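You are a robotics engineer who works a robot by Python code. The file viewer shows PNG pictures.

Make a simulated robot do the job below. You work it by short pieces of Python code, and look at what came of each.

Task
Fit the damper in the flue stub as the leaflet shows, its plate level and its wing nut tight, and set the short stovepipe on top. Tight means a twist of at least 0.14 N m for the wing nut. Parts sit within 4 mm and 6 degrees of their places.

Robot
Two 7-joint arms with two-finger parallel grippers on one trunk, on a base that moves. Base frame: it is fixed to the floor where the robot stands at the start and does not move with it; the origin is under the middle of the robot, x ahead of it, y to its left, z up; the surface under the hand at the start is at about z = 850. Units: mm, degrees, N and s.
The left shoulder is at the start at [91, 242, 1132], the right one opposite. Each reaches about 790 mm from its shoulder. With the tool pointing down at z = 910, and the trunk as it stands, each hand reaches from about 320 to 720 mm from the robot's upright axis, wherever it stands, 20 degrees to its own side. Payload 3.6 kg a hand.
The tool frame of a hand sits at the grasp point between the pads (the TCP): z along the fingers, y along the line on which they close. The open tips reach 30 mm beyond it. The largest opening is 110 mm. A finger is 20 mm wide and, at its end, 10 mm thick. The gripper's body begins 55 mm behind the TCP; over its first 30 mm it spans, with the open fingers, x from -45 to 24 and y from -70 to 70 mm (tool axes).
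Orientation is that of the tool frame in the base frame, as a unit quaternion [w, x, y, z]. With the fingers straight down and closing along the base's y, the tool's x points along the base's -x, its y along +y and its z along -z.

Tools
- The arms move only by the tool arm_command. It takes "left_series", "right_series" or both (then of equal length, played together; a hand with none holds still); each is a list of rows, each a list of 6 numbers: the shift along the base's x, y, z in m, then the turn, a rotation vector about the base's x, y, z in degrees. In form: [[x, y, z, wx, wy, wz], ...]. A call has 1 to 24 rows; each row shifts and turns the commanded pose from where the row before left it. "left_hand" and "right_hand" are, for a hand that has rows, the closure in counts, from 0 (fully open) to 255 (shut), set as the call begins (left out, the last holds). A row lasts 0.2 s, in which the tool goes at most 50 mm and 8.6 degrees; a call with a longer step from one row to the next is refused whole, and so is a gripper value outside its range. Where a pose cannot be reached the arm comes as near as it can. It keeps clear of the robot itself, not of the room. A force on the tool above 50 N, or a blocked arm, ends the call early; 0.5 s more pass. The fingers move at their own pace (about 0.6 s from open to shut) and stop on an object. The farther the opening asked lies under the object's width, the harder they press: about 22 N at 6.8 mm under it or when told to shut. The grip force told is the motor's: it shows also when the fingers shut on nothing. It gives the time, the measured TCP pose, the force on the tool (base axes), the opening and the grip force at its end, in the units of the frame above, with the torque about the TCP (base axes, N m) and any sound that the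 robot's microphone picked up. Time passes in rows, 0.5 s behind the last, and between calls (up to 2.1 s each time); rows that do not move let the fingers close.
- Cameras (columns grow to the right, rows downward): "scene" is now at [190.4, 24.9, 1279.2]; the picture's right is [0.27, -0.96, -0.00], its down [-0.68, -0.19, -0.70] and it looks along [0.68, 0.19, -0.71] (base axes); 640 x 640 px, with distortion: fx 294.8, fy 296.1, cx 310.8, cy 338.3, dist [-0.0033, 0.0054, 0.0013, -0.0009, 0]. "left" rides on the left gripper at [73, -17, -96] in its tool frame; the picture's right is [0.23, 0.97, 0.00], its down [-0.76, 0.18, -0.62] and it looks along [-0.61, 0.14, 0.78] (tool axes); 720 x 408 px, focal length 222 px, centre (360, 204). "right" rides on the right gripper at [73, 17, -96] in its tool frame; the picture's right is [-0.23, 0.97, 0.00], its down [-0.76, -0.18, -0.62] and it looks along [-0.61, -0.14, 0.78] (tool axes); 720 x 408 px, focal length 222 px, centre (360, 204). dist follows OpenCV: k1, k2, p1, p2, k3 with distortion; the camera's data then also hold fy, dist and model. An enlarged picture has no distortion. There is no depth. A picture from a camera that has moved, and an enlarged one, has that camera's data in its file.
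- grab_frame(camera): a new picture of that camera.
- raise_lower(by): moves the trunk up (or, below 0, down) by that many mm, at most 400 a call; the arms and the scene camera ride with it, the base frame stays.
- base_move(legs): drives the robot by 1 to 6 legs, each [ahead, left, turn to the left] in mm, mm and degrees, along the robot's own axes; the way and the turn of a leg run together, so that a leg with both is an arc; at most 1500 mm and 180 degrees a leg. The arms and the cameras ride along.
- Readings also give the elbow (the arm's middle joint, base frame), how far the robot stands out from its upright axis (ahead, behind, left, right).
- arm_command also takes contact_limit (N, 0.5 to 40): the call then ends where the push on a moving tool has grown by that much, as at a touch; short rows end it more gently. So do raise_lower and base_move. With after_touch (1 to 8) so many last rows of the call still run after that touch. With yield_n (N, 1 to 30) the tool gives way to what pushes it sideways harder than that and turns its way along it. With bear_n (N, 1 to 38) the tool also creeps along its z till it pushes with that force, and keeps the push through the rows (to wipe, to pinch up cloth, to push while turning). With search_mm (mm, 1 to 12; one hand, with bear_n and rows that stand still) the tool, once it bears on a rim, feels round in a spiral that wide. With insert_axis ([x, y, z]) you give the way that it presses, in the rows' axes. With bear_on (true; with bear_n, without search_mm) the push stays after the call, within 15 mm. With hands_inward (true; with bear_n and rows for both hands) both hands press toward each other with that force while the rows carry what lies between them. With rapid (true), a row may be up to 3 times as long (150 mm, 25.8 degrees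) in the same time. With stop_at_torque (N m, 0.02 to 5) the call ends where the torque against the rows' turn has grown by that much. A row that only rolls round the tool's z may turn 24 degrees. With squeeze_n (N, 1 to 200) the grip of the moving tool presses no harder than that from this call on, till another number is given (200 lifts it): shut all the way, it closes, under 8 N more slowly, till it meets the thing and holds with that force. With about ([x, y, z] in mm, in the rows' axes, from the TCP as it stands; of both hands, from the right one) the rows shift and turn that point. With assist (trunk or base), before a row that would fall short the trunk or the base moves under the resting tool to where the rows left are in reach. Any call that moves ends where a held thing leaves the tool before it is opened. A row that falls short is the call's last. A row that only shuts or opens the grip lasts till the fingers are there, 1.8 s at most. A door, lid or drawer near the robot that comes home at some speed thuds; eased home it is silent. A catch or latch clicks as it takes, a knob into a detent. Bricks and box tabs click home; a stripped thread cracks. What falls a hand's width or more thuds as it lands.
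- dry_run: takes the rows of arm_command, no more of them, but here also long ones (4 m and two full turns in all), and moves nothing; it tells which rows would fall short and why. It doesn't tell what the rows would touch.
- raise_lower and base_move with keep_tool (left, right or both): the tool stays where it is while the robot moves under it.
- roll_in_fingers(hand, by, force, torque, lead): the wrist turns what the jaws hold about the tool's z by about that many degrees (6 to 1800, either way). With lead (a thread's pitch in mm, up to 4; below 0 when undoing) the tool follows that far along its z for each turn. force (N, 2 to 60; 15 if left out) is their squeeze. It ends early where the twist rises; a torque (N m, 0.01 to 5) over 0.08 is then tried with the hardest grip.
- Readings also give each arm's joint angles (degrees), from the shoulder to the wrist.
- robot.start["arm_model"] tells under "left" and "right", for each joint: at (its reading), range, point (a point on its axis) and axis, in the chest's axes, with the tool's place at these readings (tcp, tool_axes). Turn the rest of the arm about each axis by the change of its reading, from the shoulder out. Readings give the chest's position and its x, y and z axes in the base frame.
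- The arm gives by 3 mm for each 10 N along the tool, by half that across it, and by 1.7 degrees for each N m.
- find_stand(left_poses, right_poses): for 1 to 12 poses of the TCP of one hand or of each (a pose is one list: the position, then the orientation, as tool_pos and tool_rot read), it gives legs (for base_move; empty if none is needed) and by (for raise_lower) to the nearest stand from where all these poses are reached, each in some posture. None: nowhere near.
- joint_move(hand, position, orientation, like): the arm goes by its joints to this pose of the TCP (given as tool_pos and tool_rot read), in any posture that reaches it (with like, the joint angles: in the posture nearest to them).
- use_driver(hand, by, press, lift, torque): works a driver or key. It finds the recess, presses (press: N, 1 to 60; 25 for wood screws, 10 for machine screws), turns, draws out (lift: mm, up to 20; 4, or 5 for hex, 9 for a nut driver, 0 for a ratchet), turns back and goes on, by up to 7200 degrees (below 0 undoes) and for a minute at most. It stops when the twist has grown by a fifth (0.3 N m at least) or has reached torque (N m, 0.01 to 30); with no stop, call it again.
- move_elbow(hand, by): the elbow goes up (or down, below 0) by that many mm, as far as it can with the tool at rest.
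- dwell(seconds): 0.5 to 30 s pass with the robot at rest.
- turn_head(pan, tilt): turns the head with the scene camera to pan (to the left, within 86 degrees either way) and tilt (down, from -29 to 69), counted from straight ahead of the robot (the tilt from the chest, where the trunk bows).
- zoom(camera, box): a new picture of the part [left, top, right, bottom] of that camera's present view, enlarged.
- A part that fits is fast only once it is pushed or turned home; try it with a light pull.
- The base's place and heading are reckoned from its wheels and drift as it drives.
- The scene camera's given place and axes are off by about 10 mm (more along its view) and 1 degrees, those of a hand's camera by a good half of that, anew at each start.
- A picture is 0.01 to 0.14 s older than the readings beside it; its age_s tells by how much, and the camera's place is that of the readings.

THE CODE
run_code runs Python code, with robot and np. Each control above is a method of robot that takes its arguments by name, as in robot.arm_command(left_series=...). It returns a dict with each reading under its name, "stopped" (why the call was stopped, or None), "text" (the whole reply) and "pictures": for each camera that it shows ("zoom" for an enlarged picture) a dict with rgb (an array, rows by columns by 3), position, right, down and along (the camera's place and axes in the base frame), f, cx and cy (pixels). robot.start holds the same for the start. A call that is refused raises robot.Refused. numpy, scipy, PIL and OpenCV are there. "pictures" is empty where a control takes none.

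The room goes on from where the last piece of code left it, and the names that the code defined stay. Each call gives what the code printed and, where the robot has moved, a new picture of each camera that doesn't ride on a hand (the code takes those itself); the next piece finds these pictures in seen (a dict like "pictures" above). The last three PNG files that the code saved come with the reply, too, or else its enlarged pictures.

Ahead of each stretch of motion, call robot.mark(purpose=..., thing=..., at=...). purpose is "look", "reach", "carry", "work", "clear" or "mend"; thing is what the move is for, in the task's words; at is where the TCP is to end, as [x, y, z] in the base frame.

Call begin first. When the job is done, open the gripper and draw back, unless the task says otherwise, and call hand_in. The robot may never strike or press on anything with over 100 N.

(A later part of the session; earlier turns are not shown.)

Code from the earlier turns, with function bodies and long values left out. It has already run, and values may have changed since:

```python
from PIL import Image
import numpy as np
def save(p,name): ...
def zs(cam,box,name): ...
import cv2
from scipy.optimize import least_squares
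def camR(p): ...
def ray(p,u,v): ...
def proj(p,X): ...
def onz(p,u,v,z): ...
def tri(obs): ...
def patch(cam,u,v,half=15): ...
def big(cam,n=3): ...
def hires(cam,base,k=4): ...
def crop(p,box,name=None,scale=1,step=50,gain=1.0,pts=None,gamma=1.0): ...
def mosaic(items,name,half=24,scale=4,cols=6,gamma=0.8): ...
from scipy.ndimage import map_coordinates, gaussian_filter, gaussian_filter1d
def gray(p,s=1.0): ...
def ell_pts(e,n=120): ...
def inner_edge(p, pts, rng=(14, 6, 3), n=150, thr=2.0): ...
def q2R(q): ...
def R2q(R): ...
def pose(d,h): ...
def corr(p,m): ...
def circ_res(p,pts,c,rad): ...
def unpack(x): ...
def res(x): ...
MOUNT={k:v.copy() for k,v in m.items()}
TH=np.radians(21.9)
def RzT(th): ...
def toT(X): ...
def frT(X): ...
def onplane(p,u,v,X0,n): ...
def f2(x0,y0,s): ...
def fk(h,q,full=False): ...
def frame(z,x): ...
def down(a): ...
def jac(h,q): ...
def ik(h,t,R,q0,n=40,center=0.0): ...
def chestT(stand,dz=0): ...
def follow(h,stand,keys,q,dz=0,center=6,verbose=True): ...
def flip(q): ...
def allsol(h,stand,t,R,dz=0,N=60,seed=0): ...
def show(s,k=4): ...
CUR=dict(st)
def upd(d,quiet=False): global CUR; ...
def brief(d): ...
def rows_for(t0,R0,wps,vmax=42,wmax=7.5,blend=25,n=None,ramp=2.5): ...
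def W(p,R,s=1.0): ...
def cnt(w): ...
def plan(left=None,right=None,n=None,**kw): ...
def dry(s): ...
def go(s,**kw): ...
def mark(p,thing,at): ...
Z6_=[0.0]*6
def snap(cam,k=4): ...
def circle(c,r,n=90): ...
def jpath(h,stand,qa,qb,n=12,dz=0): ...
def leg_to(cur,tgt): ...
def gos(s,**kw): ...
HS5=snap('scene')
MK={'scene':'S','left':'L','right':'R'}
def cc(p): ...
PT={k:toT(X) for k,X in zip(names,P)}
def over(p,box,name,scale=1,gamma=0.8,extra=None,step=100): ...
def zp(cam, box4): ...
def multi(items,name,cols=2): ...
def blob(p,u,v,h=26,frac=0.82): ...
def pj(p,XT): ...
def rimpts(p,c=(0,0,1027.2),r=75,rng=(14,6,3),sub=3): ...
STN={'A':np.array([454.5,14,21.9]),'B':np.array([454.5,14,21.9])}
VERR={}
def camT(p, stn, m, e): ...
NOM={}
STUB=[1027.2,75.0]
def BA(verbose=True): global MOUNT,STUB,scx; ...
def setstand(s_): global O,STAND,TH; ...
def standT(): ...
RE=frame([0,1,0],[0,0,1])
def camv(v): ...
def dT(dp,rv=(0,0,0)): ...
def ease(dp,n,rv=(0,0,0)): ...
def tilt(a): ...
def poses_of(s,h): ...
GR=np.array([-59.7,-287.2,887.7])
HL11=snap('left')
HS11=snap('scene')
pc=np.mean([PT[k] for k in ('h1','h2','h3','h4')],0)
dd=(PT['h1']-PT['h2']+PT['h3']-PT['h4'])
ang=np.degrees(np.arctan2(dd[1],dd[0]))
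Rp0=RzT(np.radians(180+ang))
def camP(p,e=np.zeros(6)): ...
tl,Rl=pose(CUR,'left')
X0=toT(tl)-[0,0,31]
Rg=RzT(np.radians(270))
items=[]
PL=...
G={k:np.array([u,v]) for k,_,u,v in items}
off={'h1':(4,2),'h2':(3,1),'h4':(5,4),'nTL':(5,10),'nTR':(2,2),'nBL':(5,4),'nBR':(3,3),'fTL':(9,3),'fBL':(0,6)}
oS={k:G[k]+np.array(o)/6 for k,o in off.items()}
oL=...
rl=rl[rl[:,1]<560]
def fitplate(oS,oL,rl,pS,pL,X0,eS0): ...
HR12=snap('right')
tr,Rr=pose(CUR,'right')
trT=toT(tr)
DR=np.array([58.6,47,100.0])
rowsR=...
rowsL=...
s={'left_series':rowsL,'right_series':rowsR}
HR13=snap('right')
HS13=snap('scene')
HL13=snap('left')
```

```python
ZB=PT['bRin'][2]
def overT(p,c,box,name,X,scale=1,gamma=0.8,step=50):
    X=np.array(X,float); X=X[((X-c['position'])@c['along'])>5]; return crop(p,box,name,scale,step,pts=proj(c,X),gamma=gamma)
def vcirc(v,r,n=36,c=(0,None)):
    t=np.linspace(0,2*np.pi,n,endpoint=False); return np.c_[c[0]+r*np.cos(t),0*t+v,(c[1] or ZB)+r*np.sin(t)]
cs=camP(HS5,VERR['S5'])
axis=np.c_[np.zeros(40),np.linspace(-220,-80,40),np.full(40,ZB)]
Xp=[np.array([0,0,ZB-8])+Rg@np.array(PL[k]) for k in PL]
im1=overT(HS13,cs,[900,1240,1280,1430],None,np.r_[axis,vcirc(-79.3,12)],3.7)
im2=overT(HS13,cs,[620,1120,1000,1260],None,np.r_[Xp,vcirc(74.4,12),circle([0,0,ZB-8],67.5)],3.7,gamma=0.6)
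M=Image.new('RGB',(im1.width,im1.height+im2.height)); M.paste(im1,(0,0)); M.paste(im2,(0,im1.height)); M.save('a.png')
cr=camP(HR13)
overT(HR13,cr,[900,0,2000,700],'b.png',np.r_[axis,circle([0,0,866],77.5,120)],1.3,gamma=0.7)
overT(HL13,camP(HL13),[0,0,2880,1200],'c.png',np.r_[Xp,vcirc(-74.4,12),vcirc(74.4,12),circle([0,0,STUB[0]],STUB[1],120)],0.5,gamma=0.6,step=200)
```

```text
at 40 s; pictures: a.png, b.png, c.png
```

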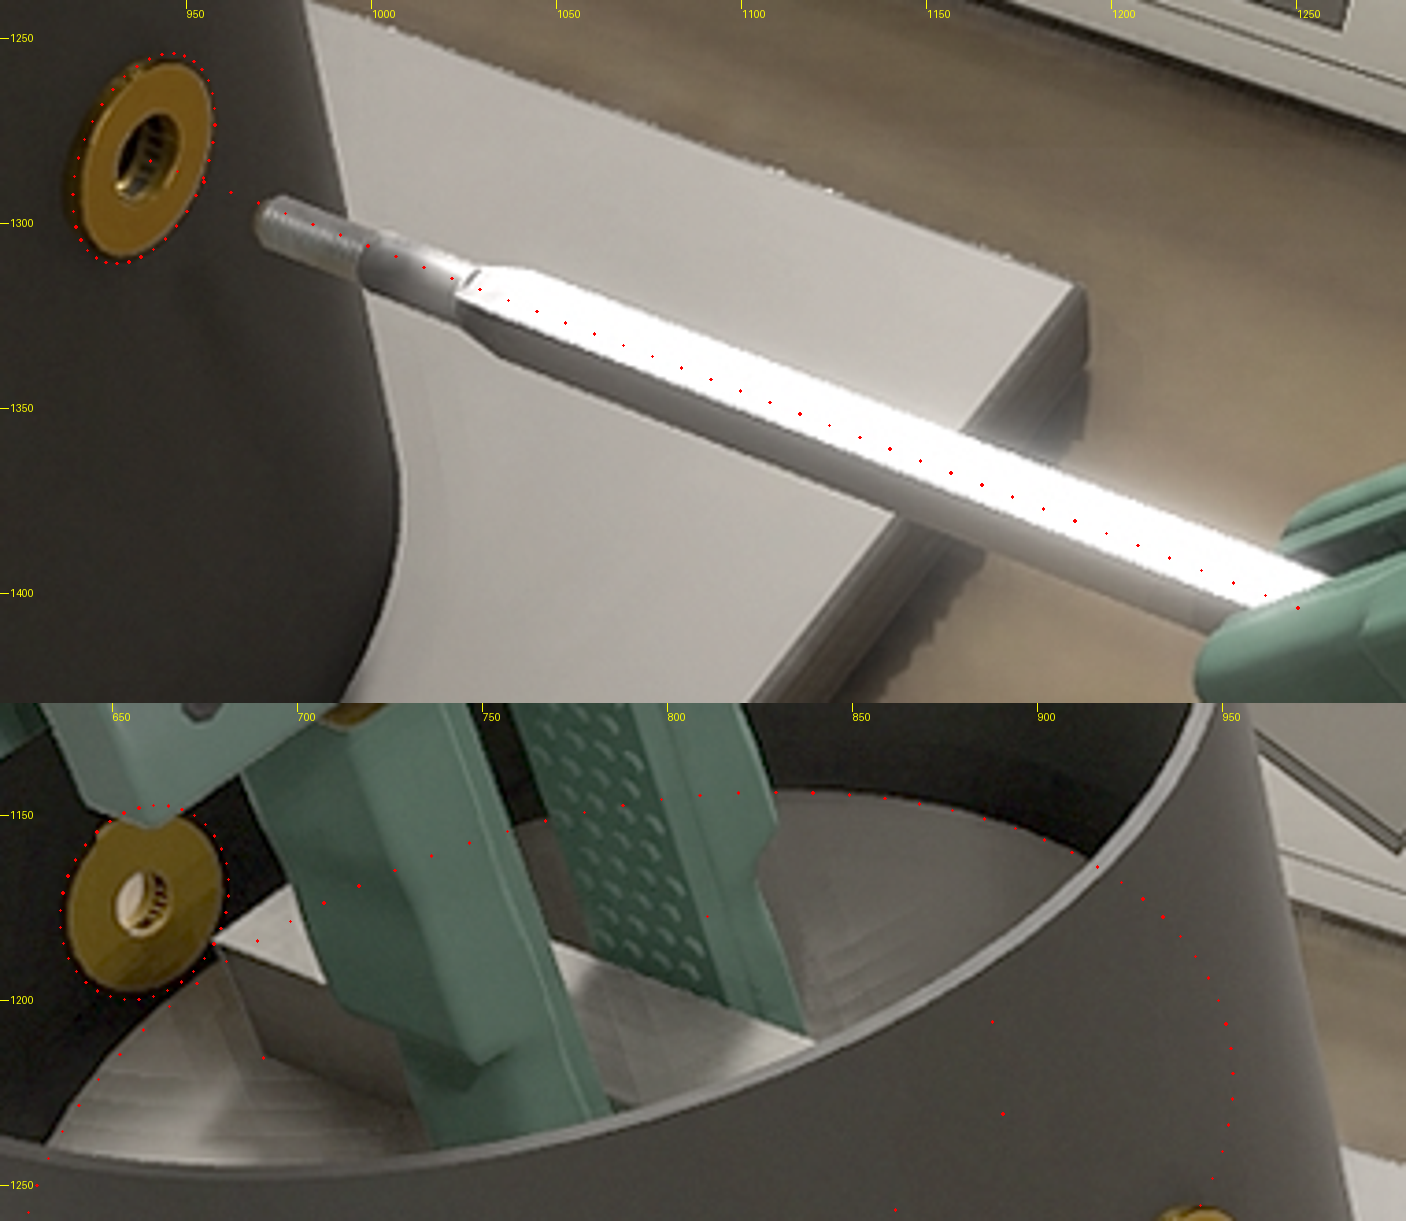

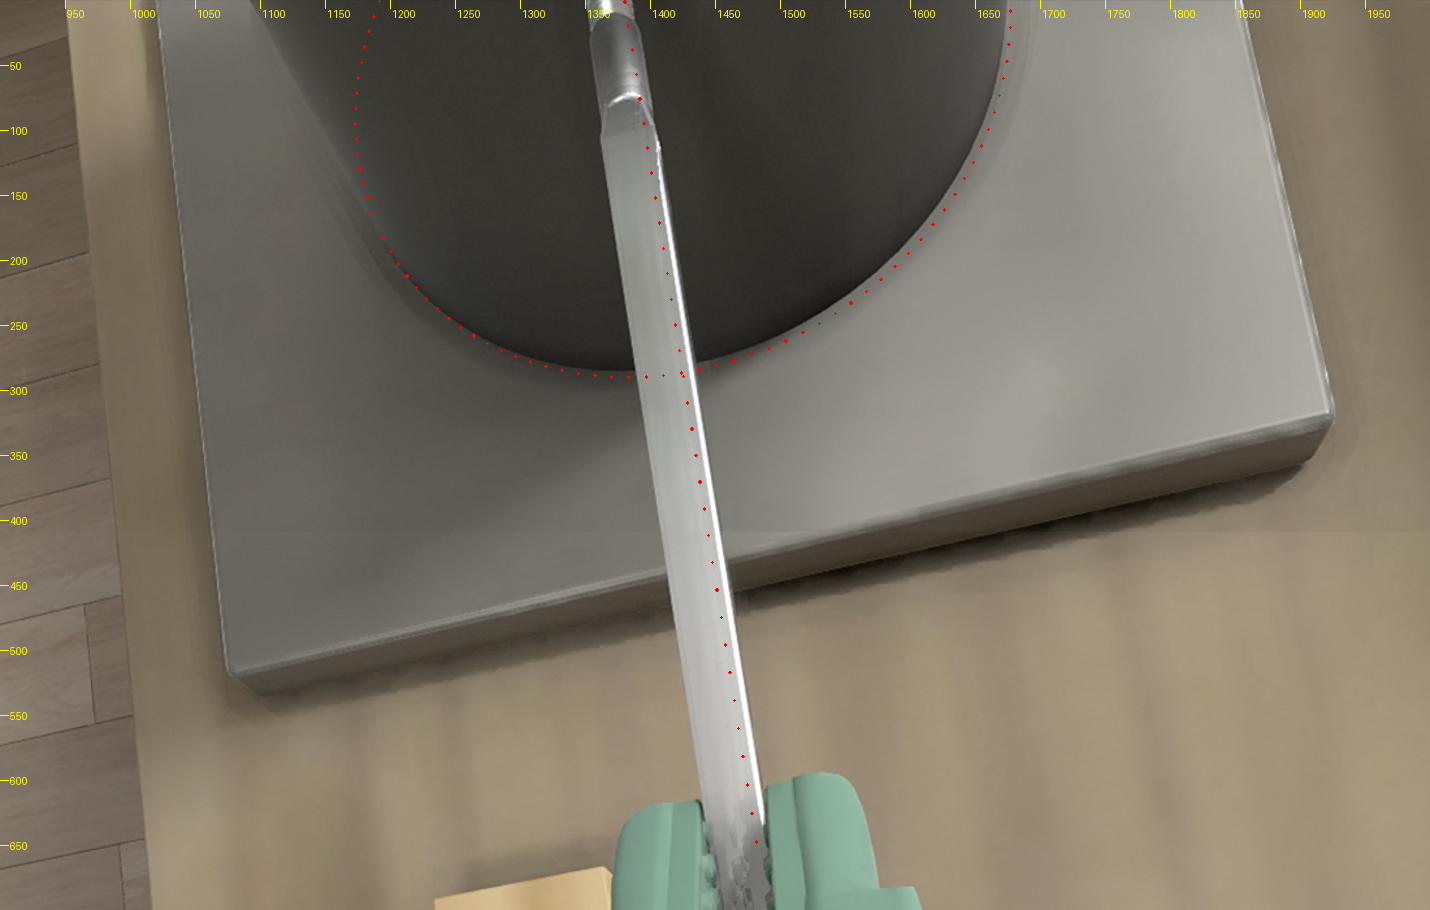

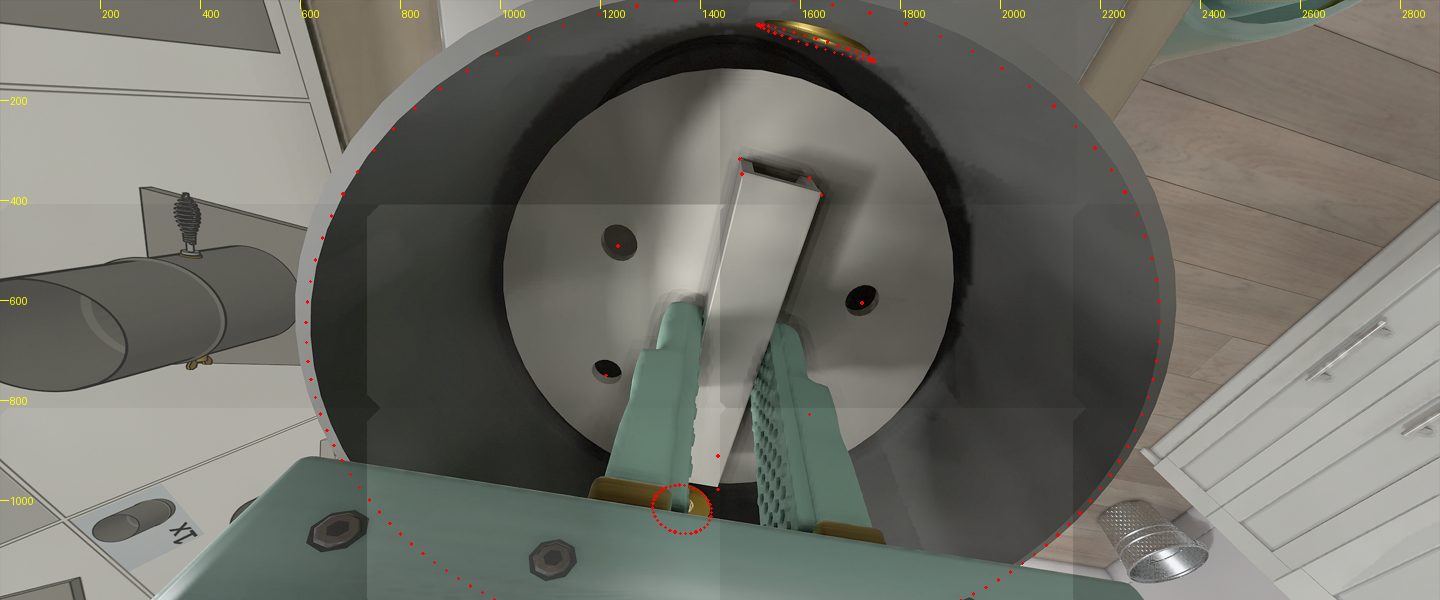

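```python
def edge_along(p,A,B,n=12,w=8,sign=0):
    g=gray(p,0.8); A=np.array(A,float);B=np.array(B,float); d=(B-A)/np.linalg.norm(B-A); nn=np.array([-d[1],d[0]]); s=np.arange(-w,w+.01,.25); out=[]
    for k in np.linspace(0,1,n):
        q=A+(B-A)*k+s[:,None]*nn; v=np.gradient(map_coordinates(g,[q[:,1],q[:,0]],order=1)); v=np.abs(v) if sign==0 else v*sign
        out.append(q[np.argmax(v)])
    return np.array(out)
def edge_curve(p,uv,w=10,sign=1):
    g=gray(p,0.8); T_=np.gradient(uv,axis=0); T_/=np.linalg.norm(T_,axis=1)[:,None]; s=np.arange(-w,w+.01,.25); out=[]
    for a,d in zip(uv,T_):
        q=a+s[:,None]*np.array([-d[1],d[0]]); v=np.gradient(map_coordinates(g,[q[:,1],q[:,0]],order=1)); v=np.abs(v) if sign==0 else v*sign; out.append(q[np.argmax(v)])
    return np.array(out)
def arc(c,r,a0,a1,n=30):
    t=np.radians(np.linspace(a0,a1,n)); return np.array(c,float)+np.c_[r*np.cos(t),r*np.sin(t),0*t]
# stub foot: height and radius from the scene view
ft=edge_curve(HS5,proj(cs,arc([0,0,866],77.5,175,290)),8,0)
so=least_squares(lambda x:circ_res(cs,ft,[0,0,x[0]],x[1]),[866,77.5],loss='soft_l1',f_scale=0.2); print('foot',so.x,np.abs(so.fun).mean()); FOOT=so.x
fr=np.r_[edge_curve(HR13,proj(cr,arc([0,0,866],77.5,215,262,14)),10,0),edge_curve(HR13,proj(cr,arc([0,0,866],77.5,285,355,20)),10,0)]
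so=least_squares(lambda e:np.r_[circ_res(camP(HR13,e),fr,[0,0,FOOT[0]],FOOT[1])/0.2,e[:3]/1,e[3:]/0.12],np.zeros(6),loss='soft_l1'); print('rcam',so.x,np.abs(so.fun).mean()); cr=camP(HR13,so.x)
def mid(p,A1,B1,A2,B2,w=6): return (edge_along(p,A1,B1,w=w)+edge_along(p,A2,B2,w=w))/2
gS=f2(900,1240,3.7); gR=f2(900,0,1.3)
eS1=edge_along(HS13,gS(560,277),gS(940,423),w=4); eS2=edge_along(HS13,gS(520,363),gS(880,505),w=4)
eR1=edge_along(HR13,gR(606,170),gR(700,780),w=6); eR2=edge_along(HR13,gR(667,190),gR(755,760),w=6)
def line_res(c,pts,P0,D):
    out=[]
    for u,v in pts:
        o,d=ray(c,u,v); n=np.cross(d,D); n/=np.linalg.norm(n); out.append((P0-o)@n)
    return np.array(out)
def fsp(x):
    P0=np.array([x[0],-95,x[1]]); D=np.array([x[2]/100,1,x[3]/100]); a=x[4]
    return np.r_[line_res(cs,eS1,P0+[a,0,a],D),line_res(cs,eS2,P0+[-a,0,-a],D),line_res(cr,eR1,P0+[-a,0,a],D),line_res(cr,eR2,P0+[a,0,-a],D)]
so=least_squares(fsp,[0,ZB,0,0,3.5],loss='soft_l1',f_scale=0.2); print('spindle u,z-ZB at tip, slopes per100, half',so.x-[0,ZB,0,0,0],np.abs(so.fun).mean())
print('tip',onplane(cs,*gS(259,216),[so.x[0],0,0],np.array([1,0,0])))
rl=rimpts(HL13,(0,0,STUB[0]),STUB[1],rng=(20,8,3),sub=1); rl=rl[rl[:,1]<880]; print(len(rl))
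xp=fitplate({'fTL':(676.8,1183.8),'fBL':(690.3,1214.6)},oL,rl,HS5,HL13,np.array([0,0,ZB-8]),VERR['S5'])
print(proj(camP(HL13,xp[6:12]),[0,-74.4,ZB]), xp[2]+8-ZB)
```

```text
foot [866.89  77.35] 0.09532216903876171
rcam [ 0.77 -0.24 -0.37 -0.01 -0.07 -0.03] 0.6779199025936922
spindle u,z-ZB at tip, slopes per100, half [-1.47  0.04 -0.27  0.05  3.44] 0.11926927997196544
tip [ -1.47 -95.5  972.69]
64
plate [  0.15   0.55 964.67  -0.01   0.12  -0.1 ] lcam [-0.09  0.79  0.97  0.06  0.01 -0.01] rms 0.2872030924258184 [ 0.11  0.14 -0.07  0.3   0.09  0.91 -0.4   0.02  0.39  0.47  0.23 -1.    0.12 -1.17 -0.23  1.18 -0.31 -0.09  0.04  0.1  -0.02  0.04 -0.06  0.09
  0.02  0.23  0.04 -0.33 -0.04 -0.07 -0.1   0.06]
[[1635.59   75.75]] -0.1928287776141815
at 40 s; pictures: none, as the robot has not moved
```

```python
rows=[dT([0.8,3,0]),dT([0.55,5,0])]+[dT([0,10,0])]*11+[dT([0,5,0]),dT([0,3,0])]
s={'right_series':rows}
mark('work','spindle',pose(CUR,'right')[0]+RzT(TH)@np.array([1.35,126,0]))
d=gos(s,contact_limit=8)
l1=robot.grab_frame(camera='left')['pictures']['left']; 
z=zp('left',[1100,0,2100,560]); save(z,'a.png')
z=zp('scene',[560,850,1360,1650]); save(z,'b.png')
```

```text
NOT RUN: right hand would fall short: row 14 (row 14: joint 2 at its end (1 is at the shoulder); short by 3.0 mm and 0.0 degrees; no clear posture reaches the last pose from here; it does with the base 71.0 mm ahead and 71.0 to the left; it does with the tool turned by [14.0, 6.0, 0.0] degrees about the base axes; with assist the robot looks for a place from which the rows are in reach)
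at 40 s; pictures: scene, a.png, b.png
```

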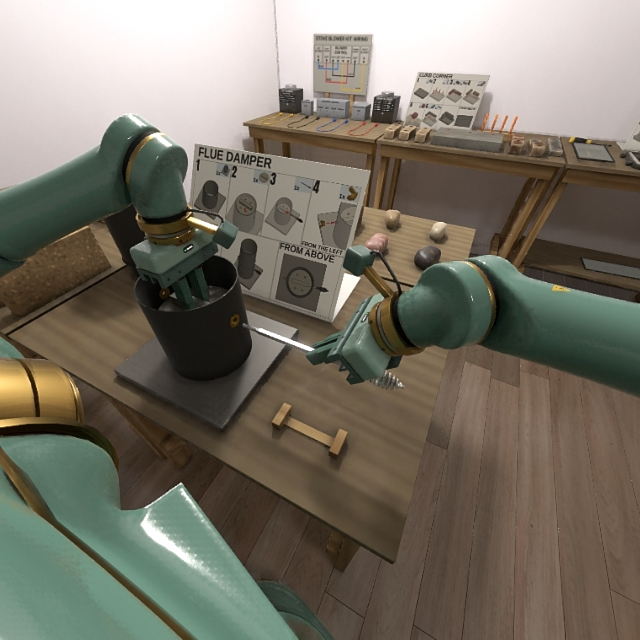

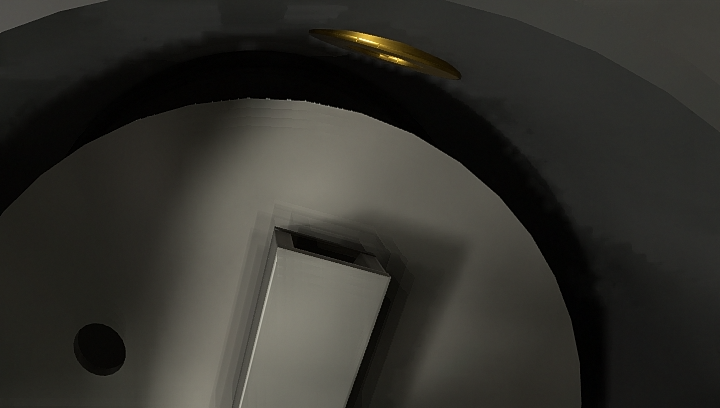

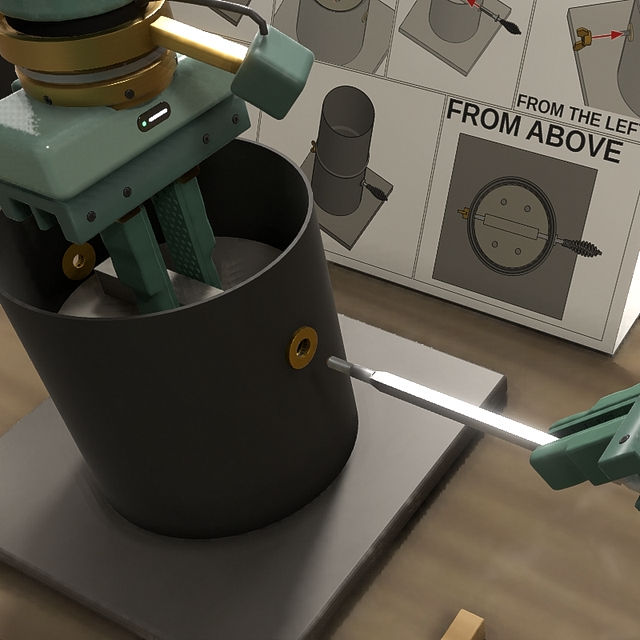

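```python
rows=[dT([0.8,3,0]),dT([0.55,5,0])]+[dT([0,10,0])]*10+[dT([0,4,0])]
s={'right_series':rows}
mark('work','spindle',pose(CUR,'right')[0]+RzT(TH)@np.array([1.35,112,0]))
d=gos(s,contact_limit=8)
z=zp('left',[1100,0,2100,560]); save(z,'a.png')
z=zp('scene',[560,850,1360,1650]); save(z,'b.png')
```

```text
t 45.0 stop None
 l T[  0.3   1.3 997.2] z[-0.01 -0.   -1.  ] x[-0. -1.  0.] F[-0.7  0.6 -6.4] M[ 0.01 -0.02  0.  ] w17.8 g22.0 q[ 146  100 -118  127 -138  137  -98]
 r T[   0.8 -129.3  986.3] z[-0.    0.7  -0.71] x[-0.    0.71  0.7 ] F[-0.2 -0.1 -0.8] M[-0.03  0.02  0.02] w6.3 g22.3 q[108 -22 -98  68 -75  46 -37] ["right joints allow a turn about the tool's z of: [210.0, -130.0]"]
at 45 s; pictures: scene, a.png, b.png
```

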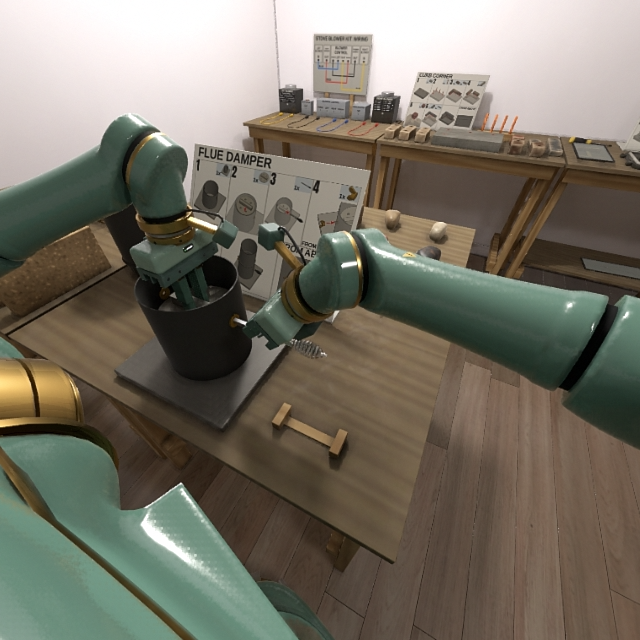

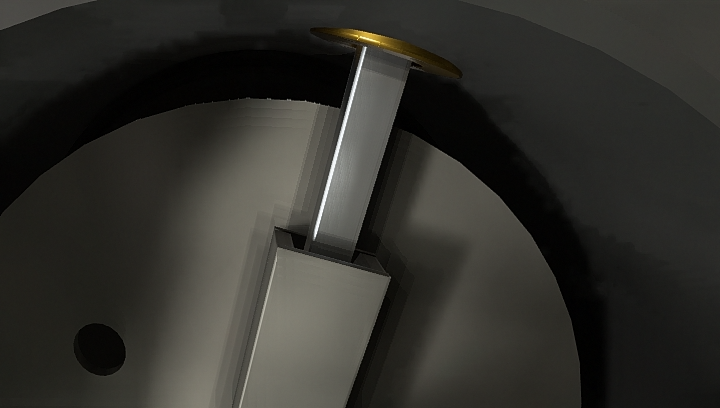

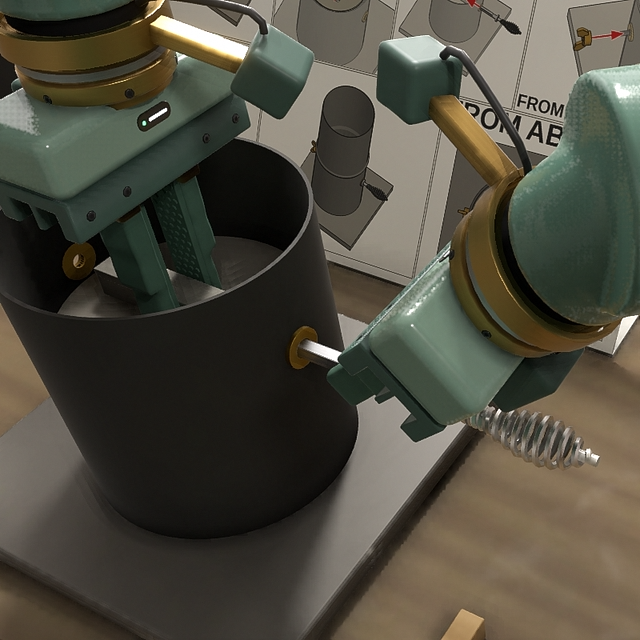

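```python
s=plan(right=[W([0,-190,997],tilt(48)),W([0,-208.5,973.4],RE,0.9)],vmax=30)
s['right_series'][0:0]=[Z6_]
for (t,R) in poses_of(s,'right'): print(np.round(t),'corner',np.round((t+R@[-45,0,-55])[1:]), 'hend in tool',np.round(R.T@(np.array([0,-243,973])-t)))
s2={'right_series':s['right_series']+[dT([0,80,0])]}; dry(s2)
mark('reach','spindle',frT([0,-208.5,973.4]))
d=gos(s,right_hand=cnt(42))
HR14=snap('right'); HS14=snap('scene')
overT(HR14,camP(HR14),[900,0,2100,1100],'a.png',np.r_[axis,vcirc(-79.3,11)],1.1,gamma=0.7)
overT(HS14,cs,[600,1100,1500,1600],'b.png',np.r_[axis,vcirc(-79.3,11)],1.6,gamma=0.7)
```

```text
[   1. -129.  986.] corner [-200.  994.] hend in tool [-90.  -1. -70.]
[   1. -136.  987.] corner [-206.  994.] hend in tool [-86.  -1. -66.]
[   0. -153.  990.] corner [-224.  996.] hend in tool [-75.  -1. -53.]
[   0. -175.  994.] corner [-246.  997.] hend in tool [-61.  -0. -37.]
[   0. -189.  994.] corner [-261.  991.] hend in tool [-49.  -0. -30.]
[   0. -195.  991.] corner [-265.  981.] hend in tool [-40.  -0. -32.]
[   0. -198.  987.] corner [-266.  969.] hend in tool [-32.  -0. -35.]
[  -0. -201.  984.] corner [-267.  958.] hend in tool [-23.  -0. -37.]
[   0. -203.  980.] corner [-266.  947.] hend in tool [-15.  -0. -37.]
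[   0. -206.  976.] corner [-265.  937.] hend in tool [ -7.  -0. -36.]
[   0. -208.  974.] corner [-264.  931.] hend in tool [ -2.  -0. -35.]
[   0. -209.  973.] corner [-264.  928.] hend in tool [ -0.  -0. -34.]
13 rows: every row is in reach
t 48.1 stop None
 l T[  0.3   1.2 997.3] z[-0. -0. -1.] x[-0. -1.  0.] F[ 0.   0.  -6.2] M[0.05 0.01 0.01] w17.8 g22.1 q[ 146  100 -118  127 -138  137  -98]
 r T[   1.4 -206.9  973.9] z[0. 1. 0.] x[0. 0. 1.] F[-0.2 -0.9 -0.2] M[-0.02  0.03  0.02] w41.3 g0.0 q[ 64   0 -74  85 -65  35 -80] ["right joints allow a turn about the tool's z of: [350.0, -90.0]"]
at 48 s; pictures: scene, a.png, b.png
```

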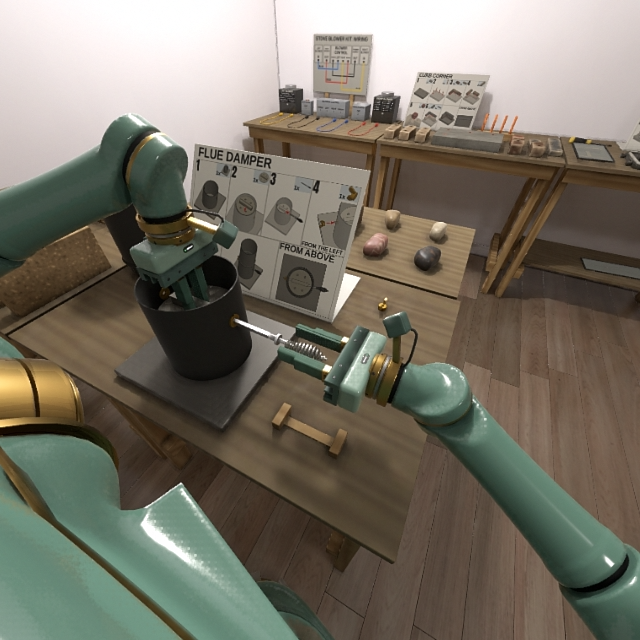

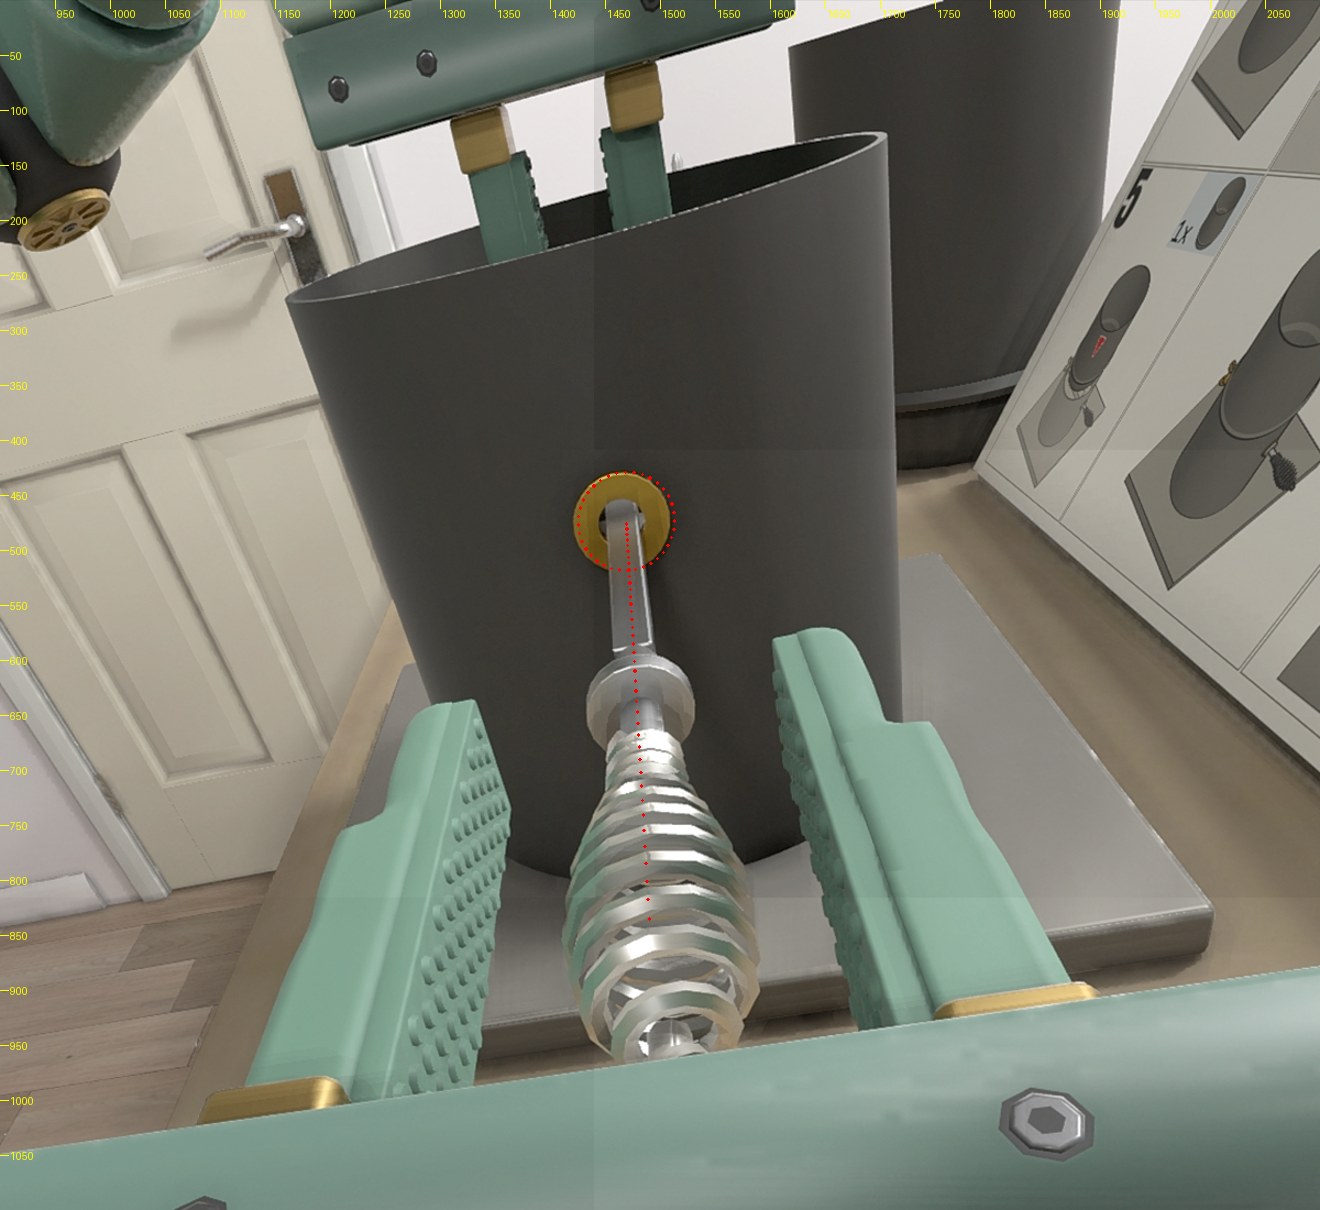

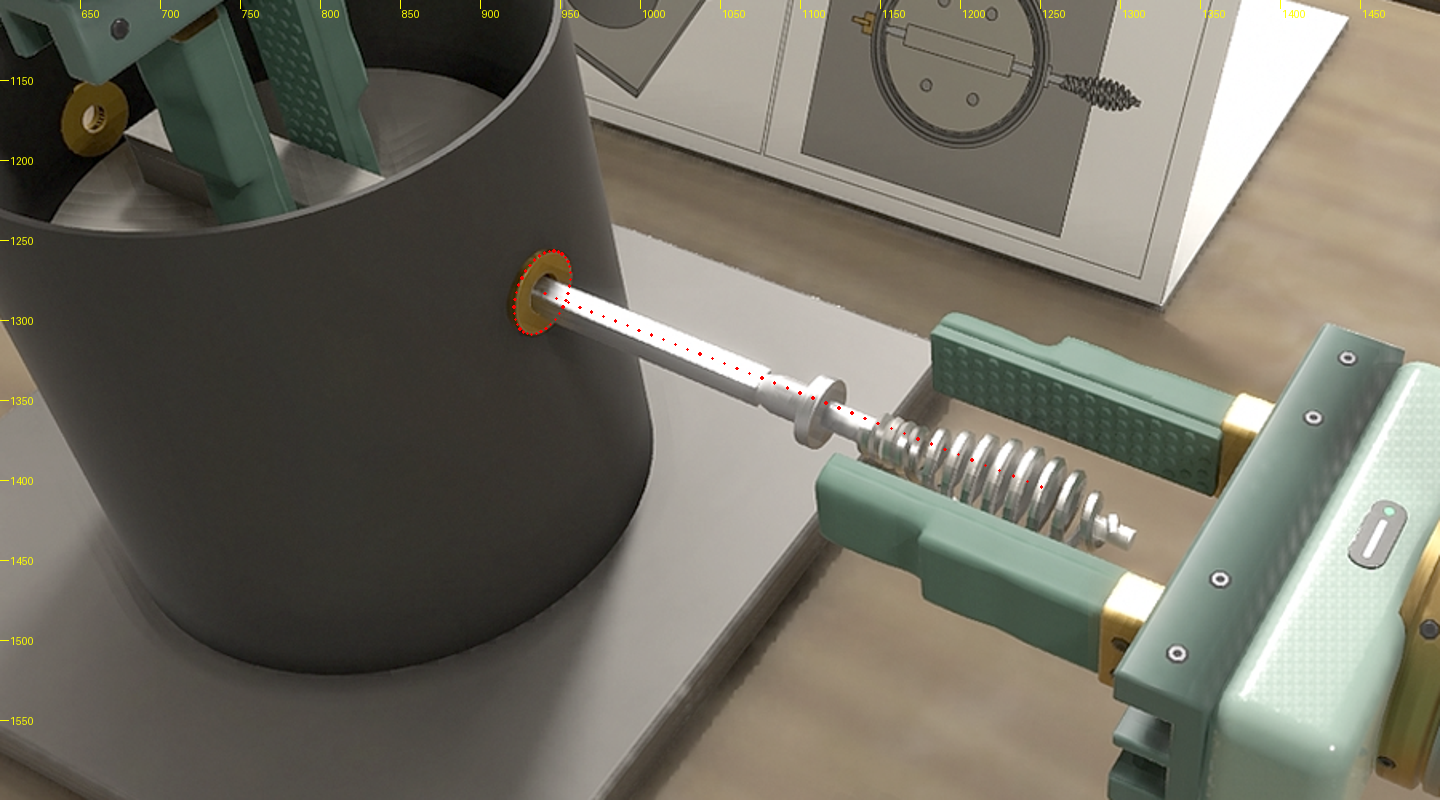

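```python
g=f2(600,1100,1.6)
print('hend',onplane(cs,*g(1131,537),[0,0,0],np.array([1,0,0])),'collar',onplane(cs,*g(820,411),[0,0,0],np.array([1,0,0])))
def tool_from_cam(c,h):
    k=corr(NOM[h],MOUNT[MK[h]]); Rt=camR(c).T@camR(k); return c['position']-Rt@k['position'],Rt
g=f2(900,0,1.1)
bc=np.array(g(621.5,521))
so=least_squares(lambda e:np.r_[proj(camP(HR14,e),[0,-79.3,ZB])[0]-bc,e[:3]/1,e[3:]/0.12],np.zeros(6)); c14=camP(HR14,so.x)
print(so.x,tool_from_cam(c14,'right'))
print('collar tri',tri([(c14,*g(640,706)),(cs,*f2(600,1100,1.6)(820,411))]))
```

```text
hend [  -0.   -242.82  967.71] collar [   0.   -160.6   969.17]
[ 0.77  0.19 -0.47 -0.02 -0.03 -0.04] (array([   0.23, -207.53,  973.71]), array([[-0.,  1.,  0.],
       [ 0., -0.,  1.],
       [ 1.,  0., -0.]]))
collar tri (array([   0.83, -159.99,  968.1 ]), [0.0, 0.0])
at 48 s; pictures: none, as the robot has not moved
```

```python
d=upd(robot.arm_command(right_series=[Z6_]*2,right_hand=255))
rows=[dT([-0.1,3,2.0]),dT([-0.1,6,2.3])]+[dT([0,10,0])]*6+[dT([0,5,0]),dT([0,3,0]),dT([0,2,0]),dT([0,2,0]),dT([0,2,0])]
mark('work','spindle',frT([0,-128,978]))
d=gos({'right_series':rows},contact_limit=7)
z=zp('left',[900,0,2100,1100]); save(z,'a.png')
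z=zp('scene',[560,950,1260,1650]); save(z,'b.png')
```

```text
t 48.8 stop None
 l T[  0.3   1.2 997.4] z[-0.  0. -1.] x[-0. -1. -0.] F[-0.3  0.1 -5.1] M[0.06 0.02 0.01] w17.8 g21.7 q[ 146  100 -118  127 -138  137  -98]
 r T[   1.4 -207.2  974.1] z[0.01 1.   0.01] x[ 0.   -0.01  1.  ] F[-0.1 -0.3 -0.1] M[-0.01  0.02  0.  ] w22.8 g22.0 q[ 63   0 -74  85 -65  35 -80] ["right joints allow a turn about the tool's z of: [350.0, -90.0]"]
t 52.6 stop stopped in row 10 (right hand): the force on the tool changed by as much as was asked; the commanded pose now lies on the row's line, as far along as the tool got
 l T[  0.1   1.4 997.5] z[-0. -0. -1.] x[-0. -1.  0.] F[-0.7  0.7 -4.8] M[ 0.03 -0.01  0.01] w17.8 g22.3 q[ 146  100 -118  127 -138  137  -98]
 r T[   0.7 -139.2  980.4] z[0.01 1.   0.01] x[ 0.   -0.01  1.  ] F[0.8 1.3 3.5] M[-0.01  0.   -0.06] w22.7 g22.4 q[ 64 -12 -75  75 -66  32 -80] ["right joints allow a turn about the tool's z of: [340.0, -90.0]", "stopped in row 10 (right hand): the force on the tool changed by as much as was asked; the commanded pose now lies on the row's line, as far along as the tool got"]
at 53 s; pictures: scene, a.png, b.png
```

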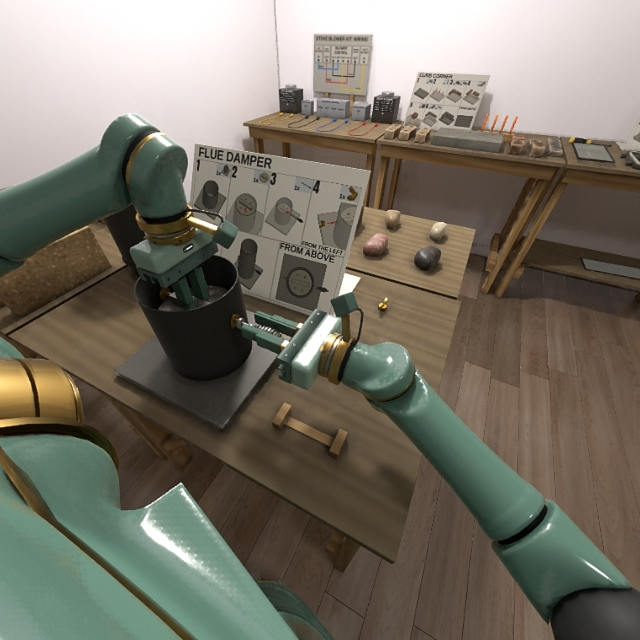

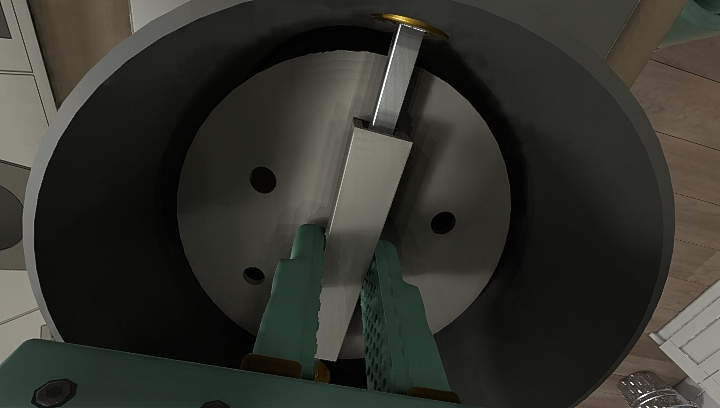

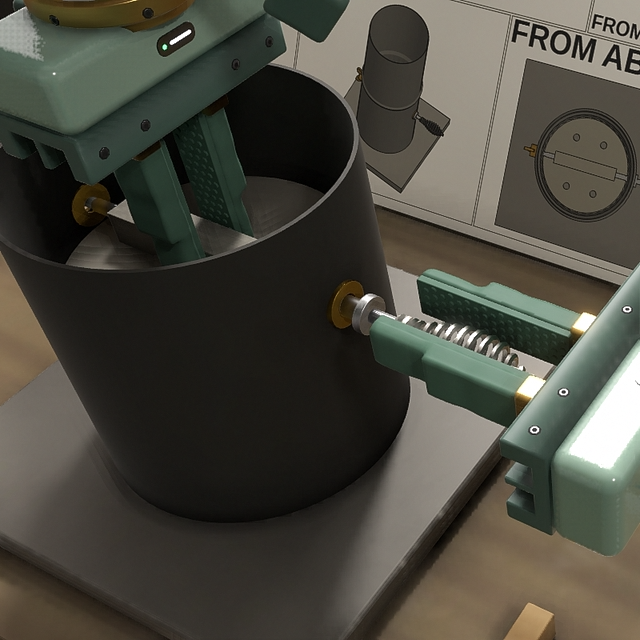

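```python
HS15=snap('scene'); HR15=snap('right')
ax2=np.c_[np.zeros(60),np.linspace(-180,75,60),np.full(60,ZB)]
im1=overT(HS15,cs,[900,1240,1180,1400],None,np.r_[ax2,vcirc(-79.3,11),vcirc(-90.5,9.5)],5)
im2=overT(HS15,cs,[620,1130,900,1230],None,np.r_[ax2],5,gamma=0.6)
M=Image.new('RGB',(im1.width,im1.height+im2.height)); M.paste(im1,(0,0)); M.paste(im2,(0,im1.height)); M.save('a.png')
overT(HR15,camP(HR15),[1300,480,1700,1000],'b.png',np.r_[ax2[:25],vcirc(-79.3,11)],2.5,gamma=0.7)
```

```text
at 53 s; pictures: a.png, b.png
```

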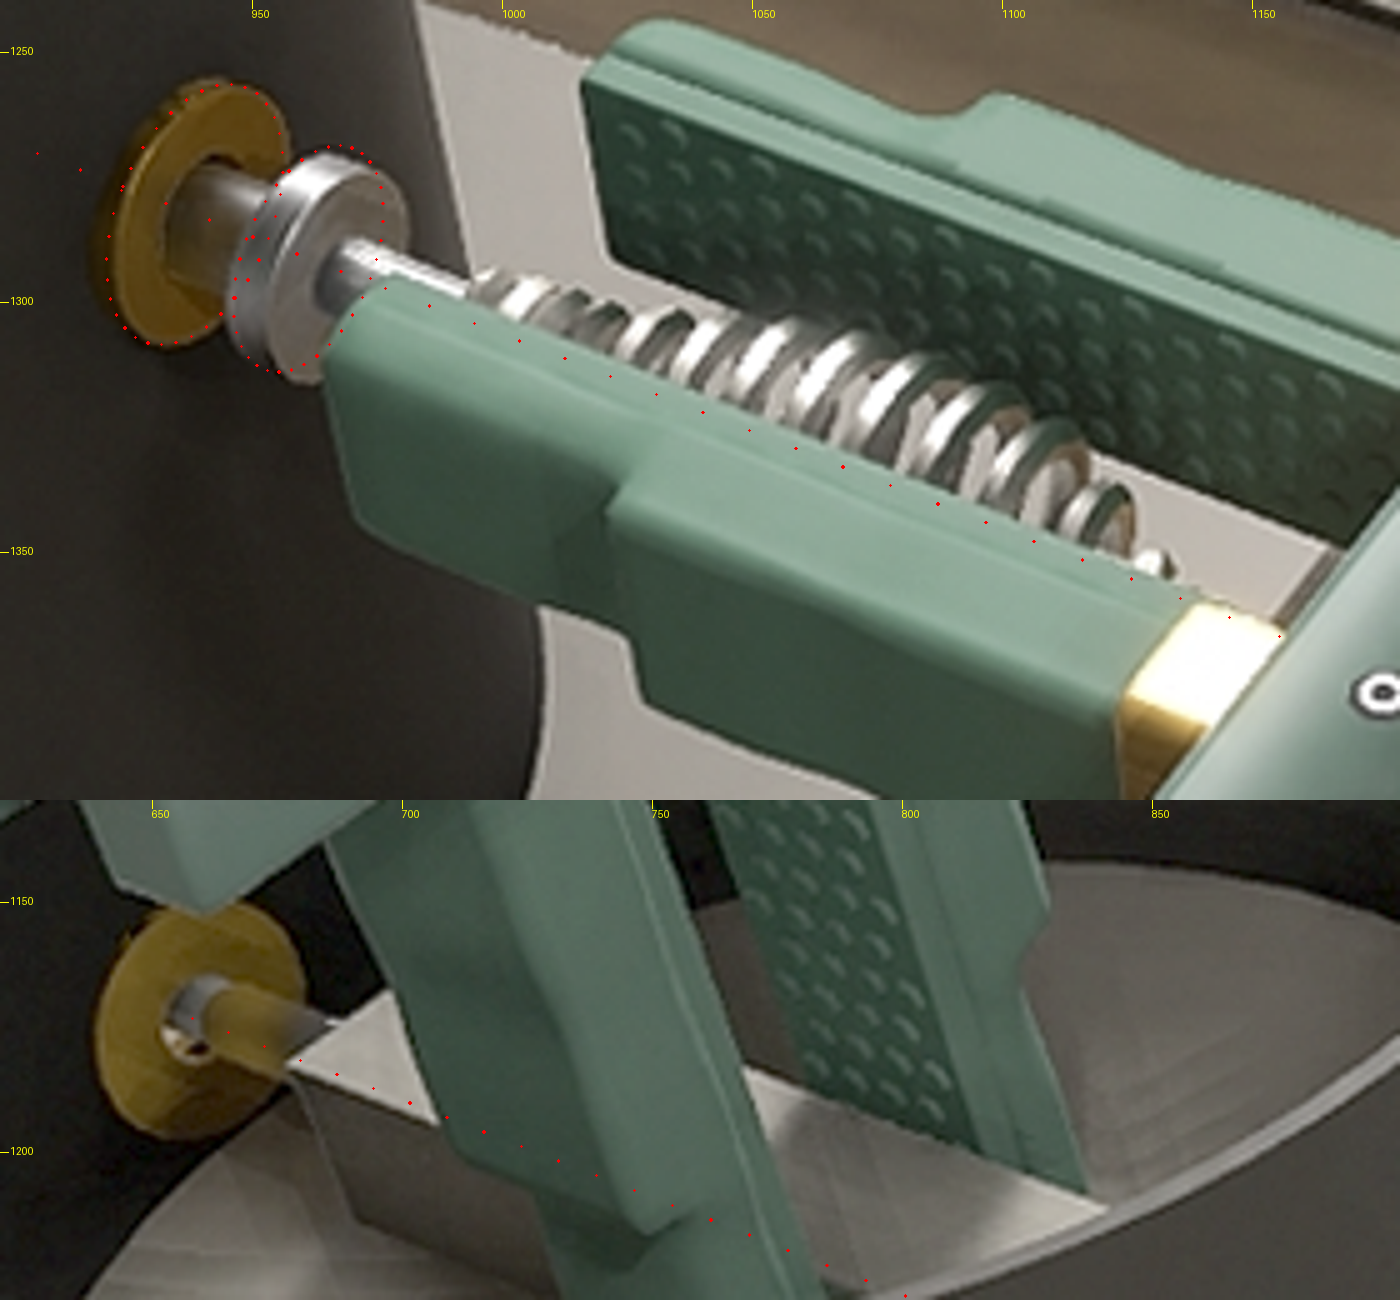

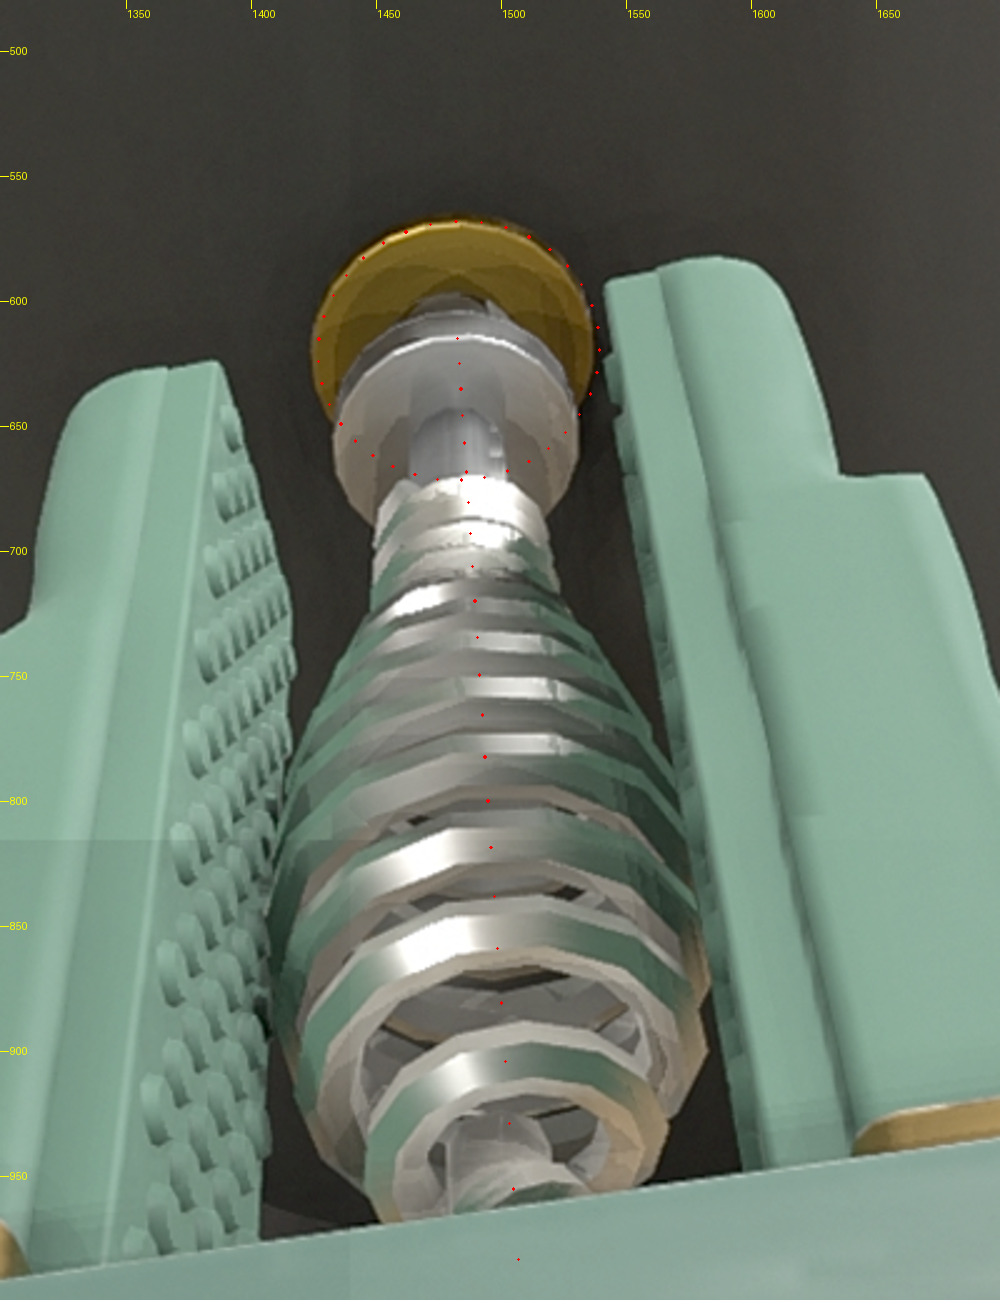

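```python
rows=[dT([0,0,1.3]),dT([0,1.5,0])]+[dT([0,3,0])]*4
d=gos({'right_series':rows},contact_limit=7)
z=zp('scene',[600,1080,1000,1400]); save(z,'b.png')
```

```text
t 54.4 stop stopped in row 6 (right hand): the force on the tool changed by as much as was asked; the commanded pose now lies on the row's line, as far along as the tool got
 l T[  0.2   1.2 997.5] z[-0. -0. -1.] x[-0. -1.  0.] F[ 0.2  0.2 -5.5] M[-0.02 -0.01  0.01] w17.8 g21.8 q[ 146  100 -118  127 -138  137  -98]
 r T[  -0.2 -129.6  981.4] z[0.   1.   0.01] x[ 0.   -0.01  1.  ] F[ 0.5 -1.7  3.5] M[-0.04  0.01  0.01] w22.7 g21.8 q[ 64 -13 -75  73 -66  32 -80] ["right joints allow a turn about the tool's z of: [340.0, -90.0]", "stopped in row 6 (right hand): the force on the tool changed by as much as was asked; the commanded pose now lies on the row's line, as far along as the tool got"]
at 54 s; pictures: scene, b.png
```

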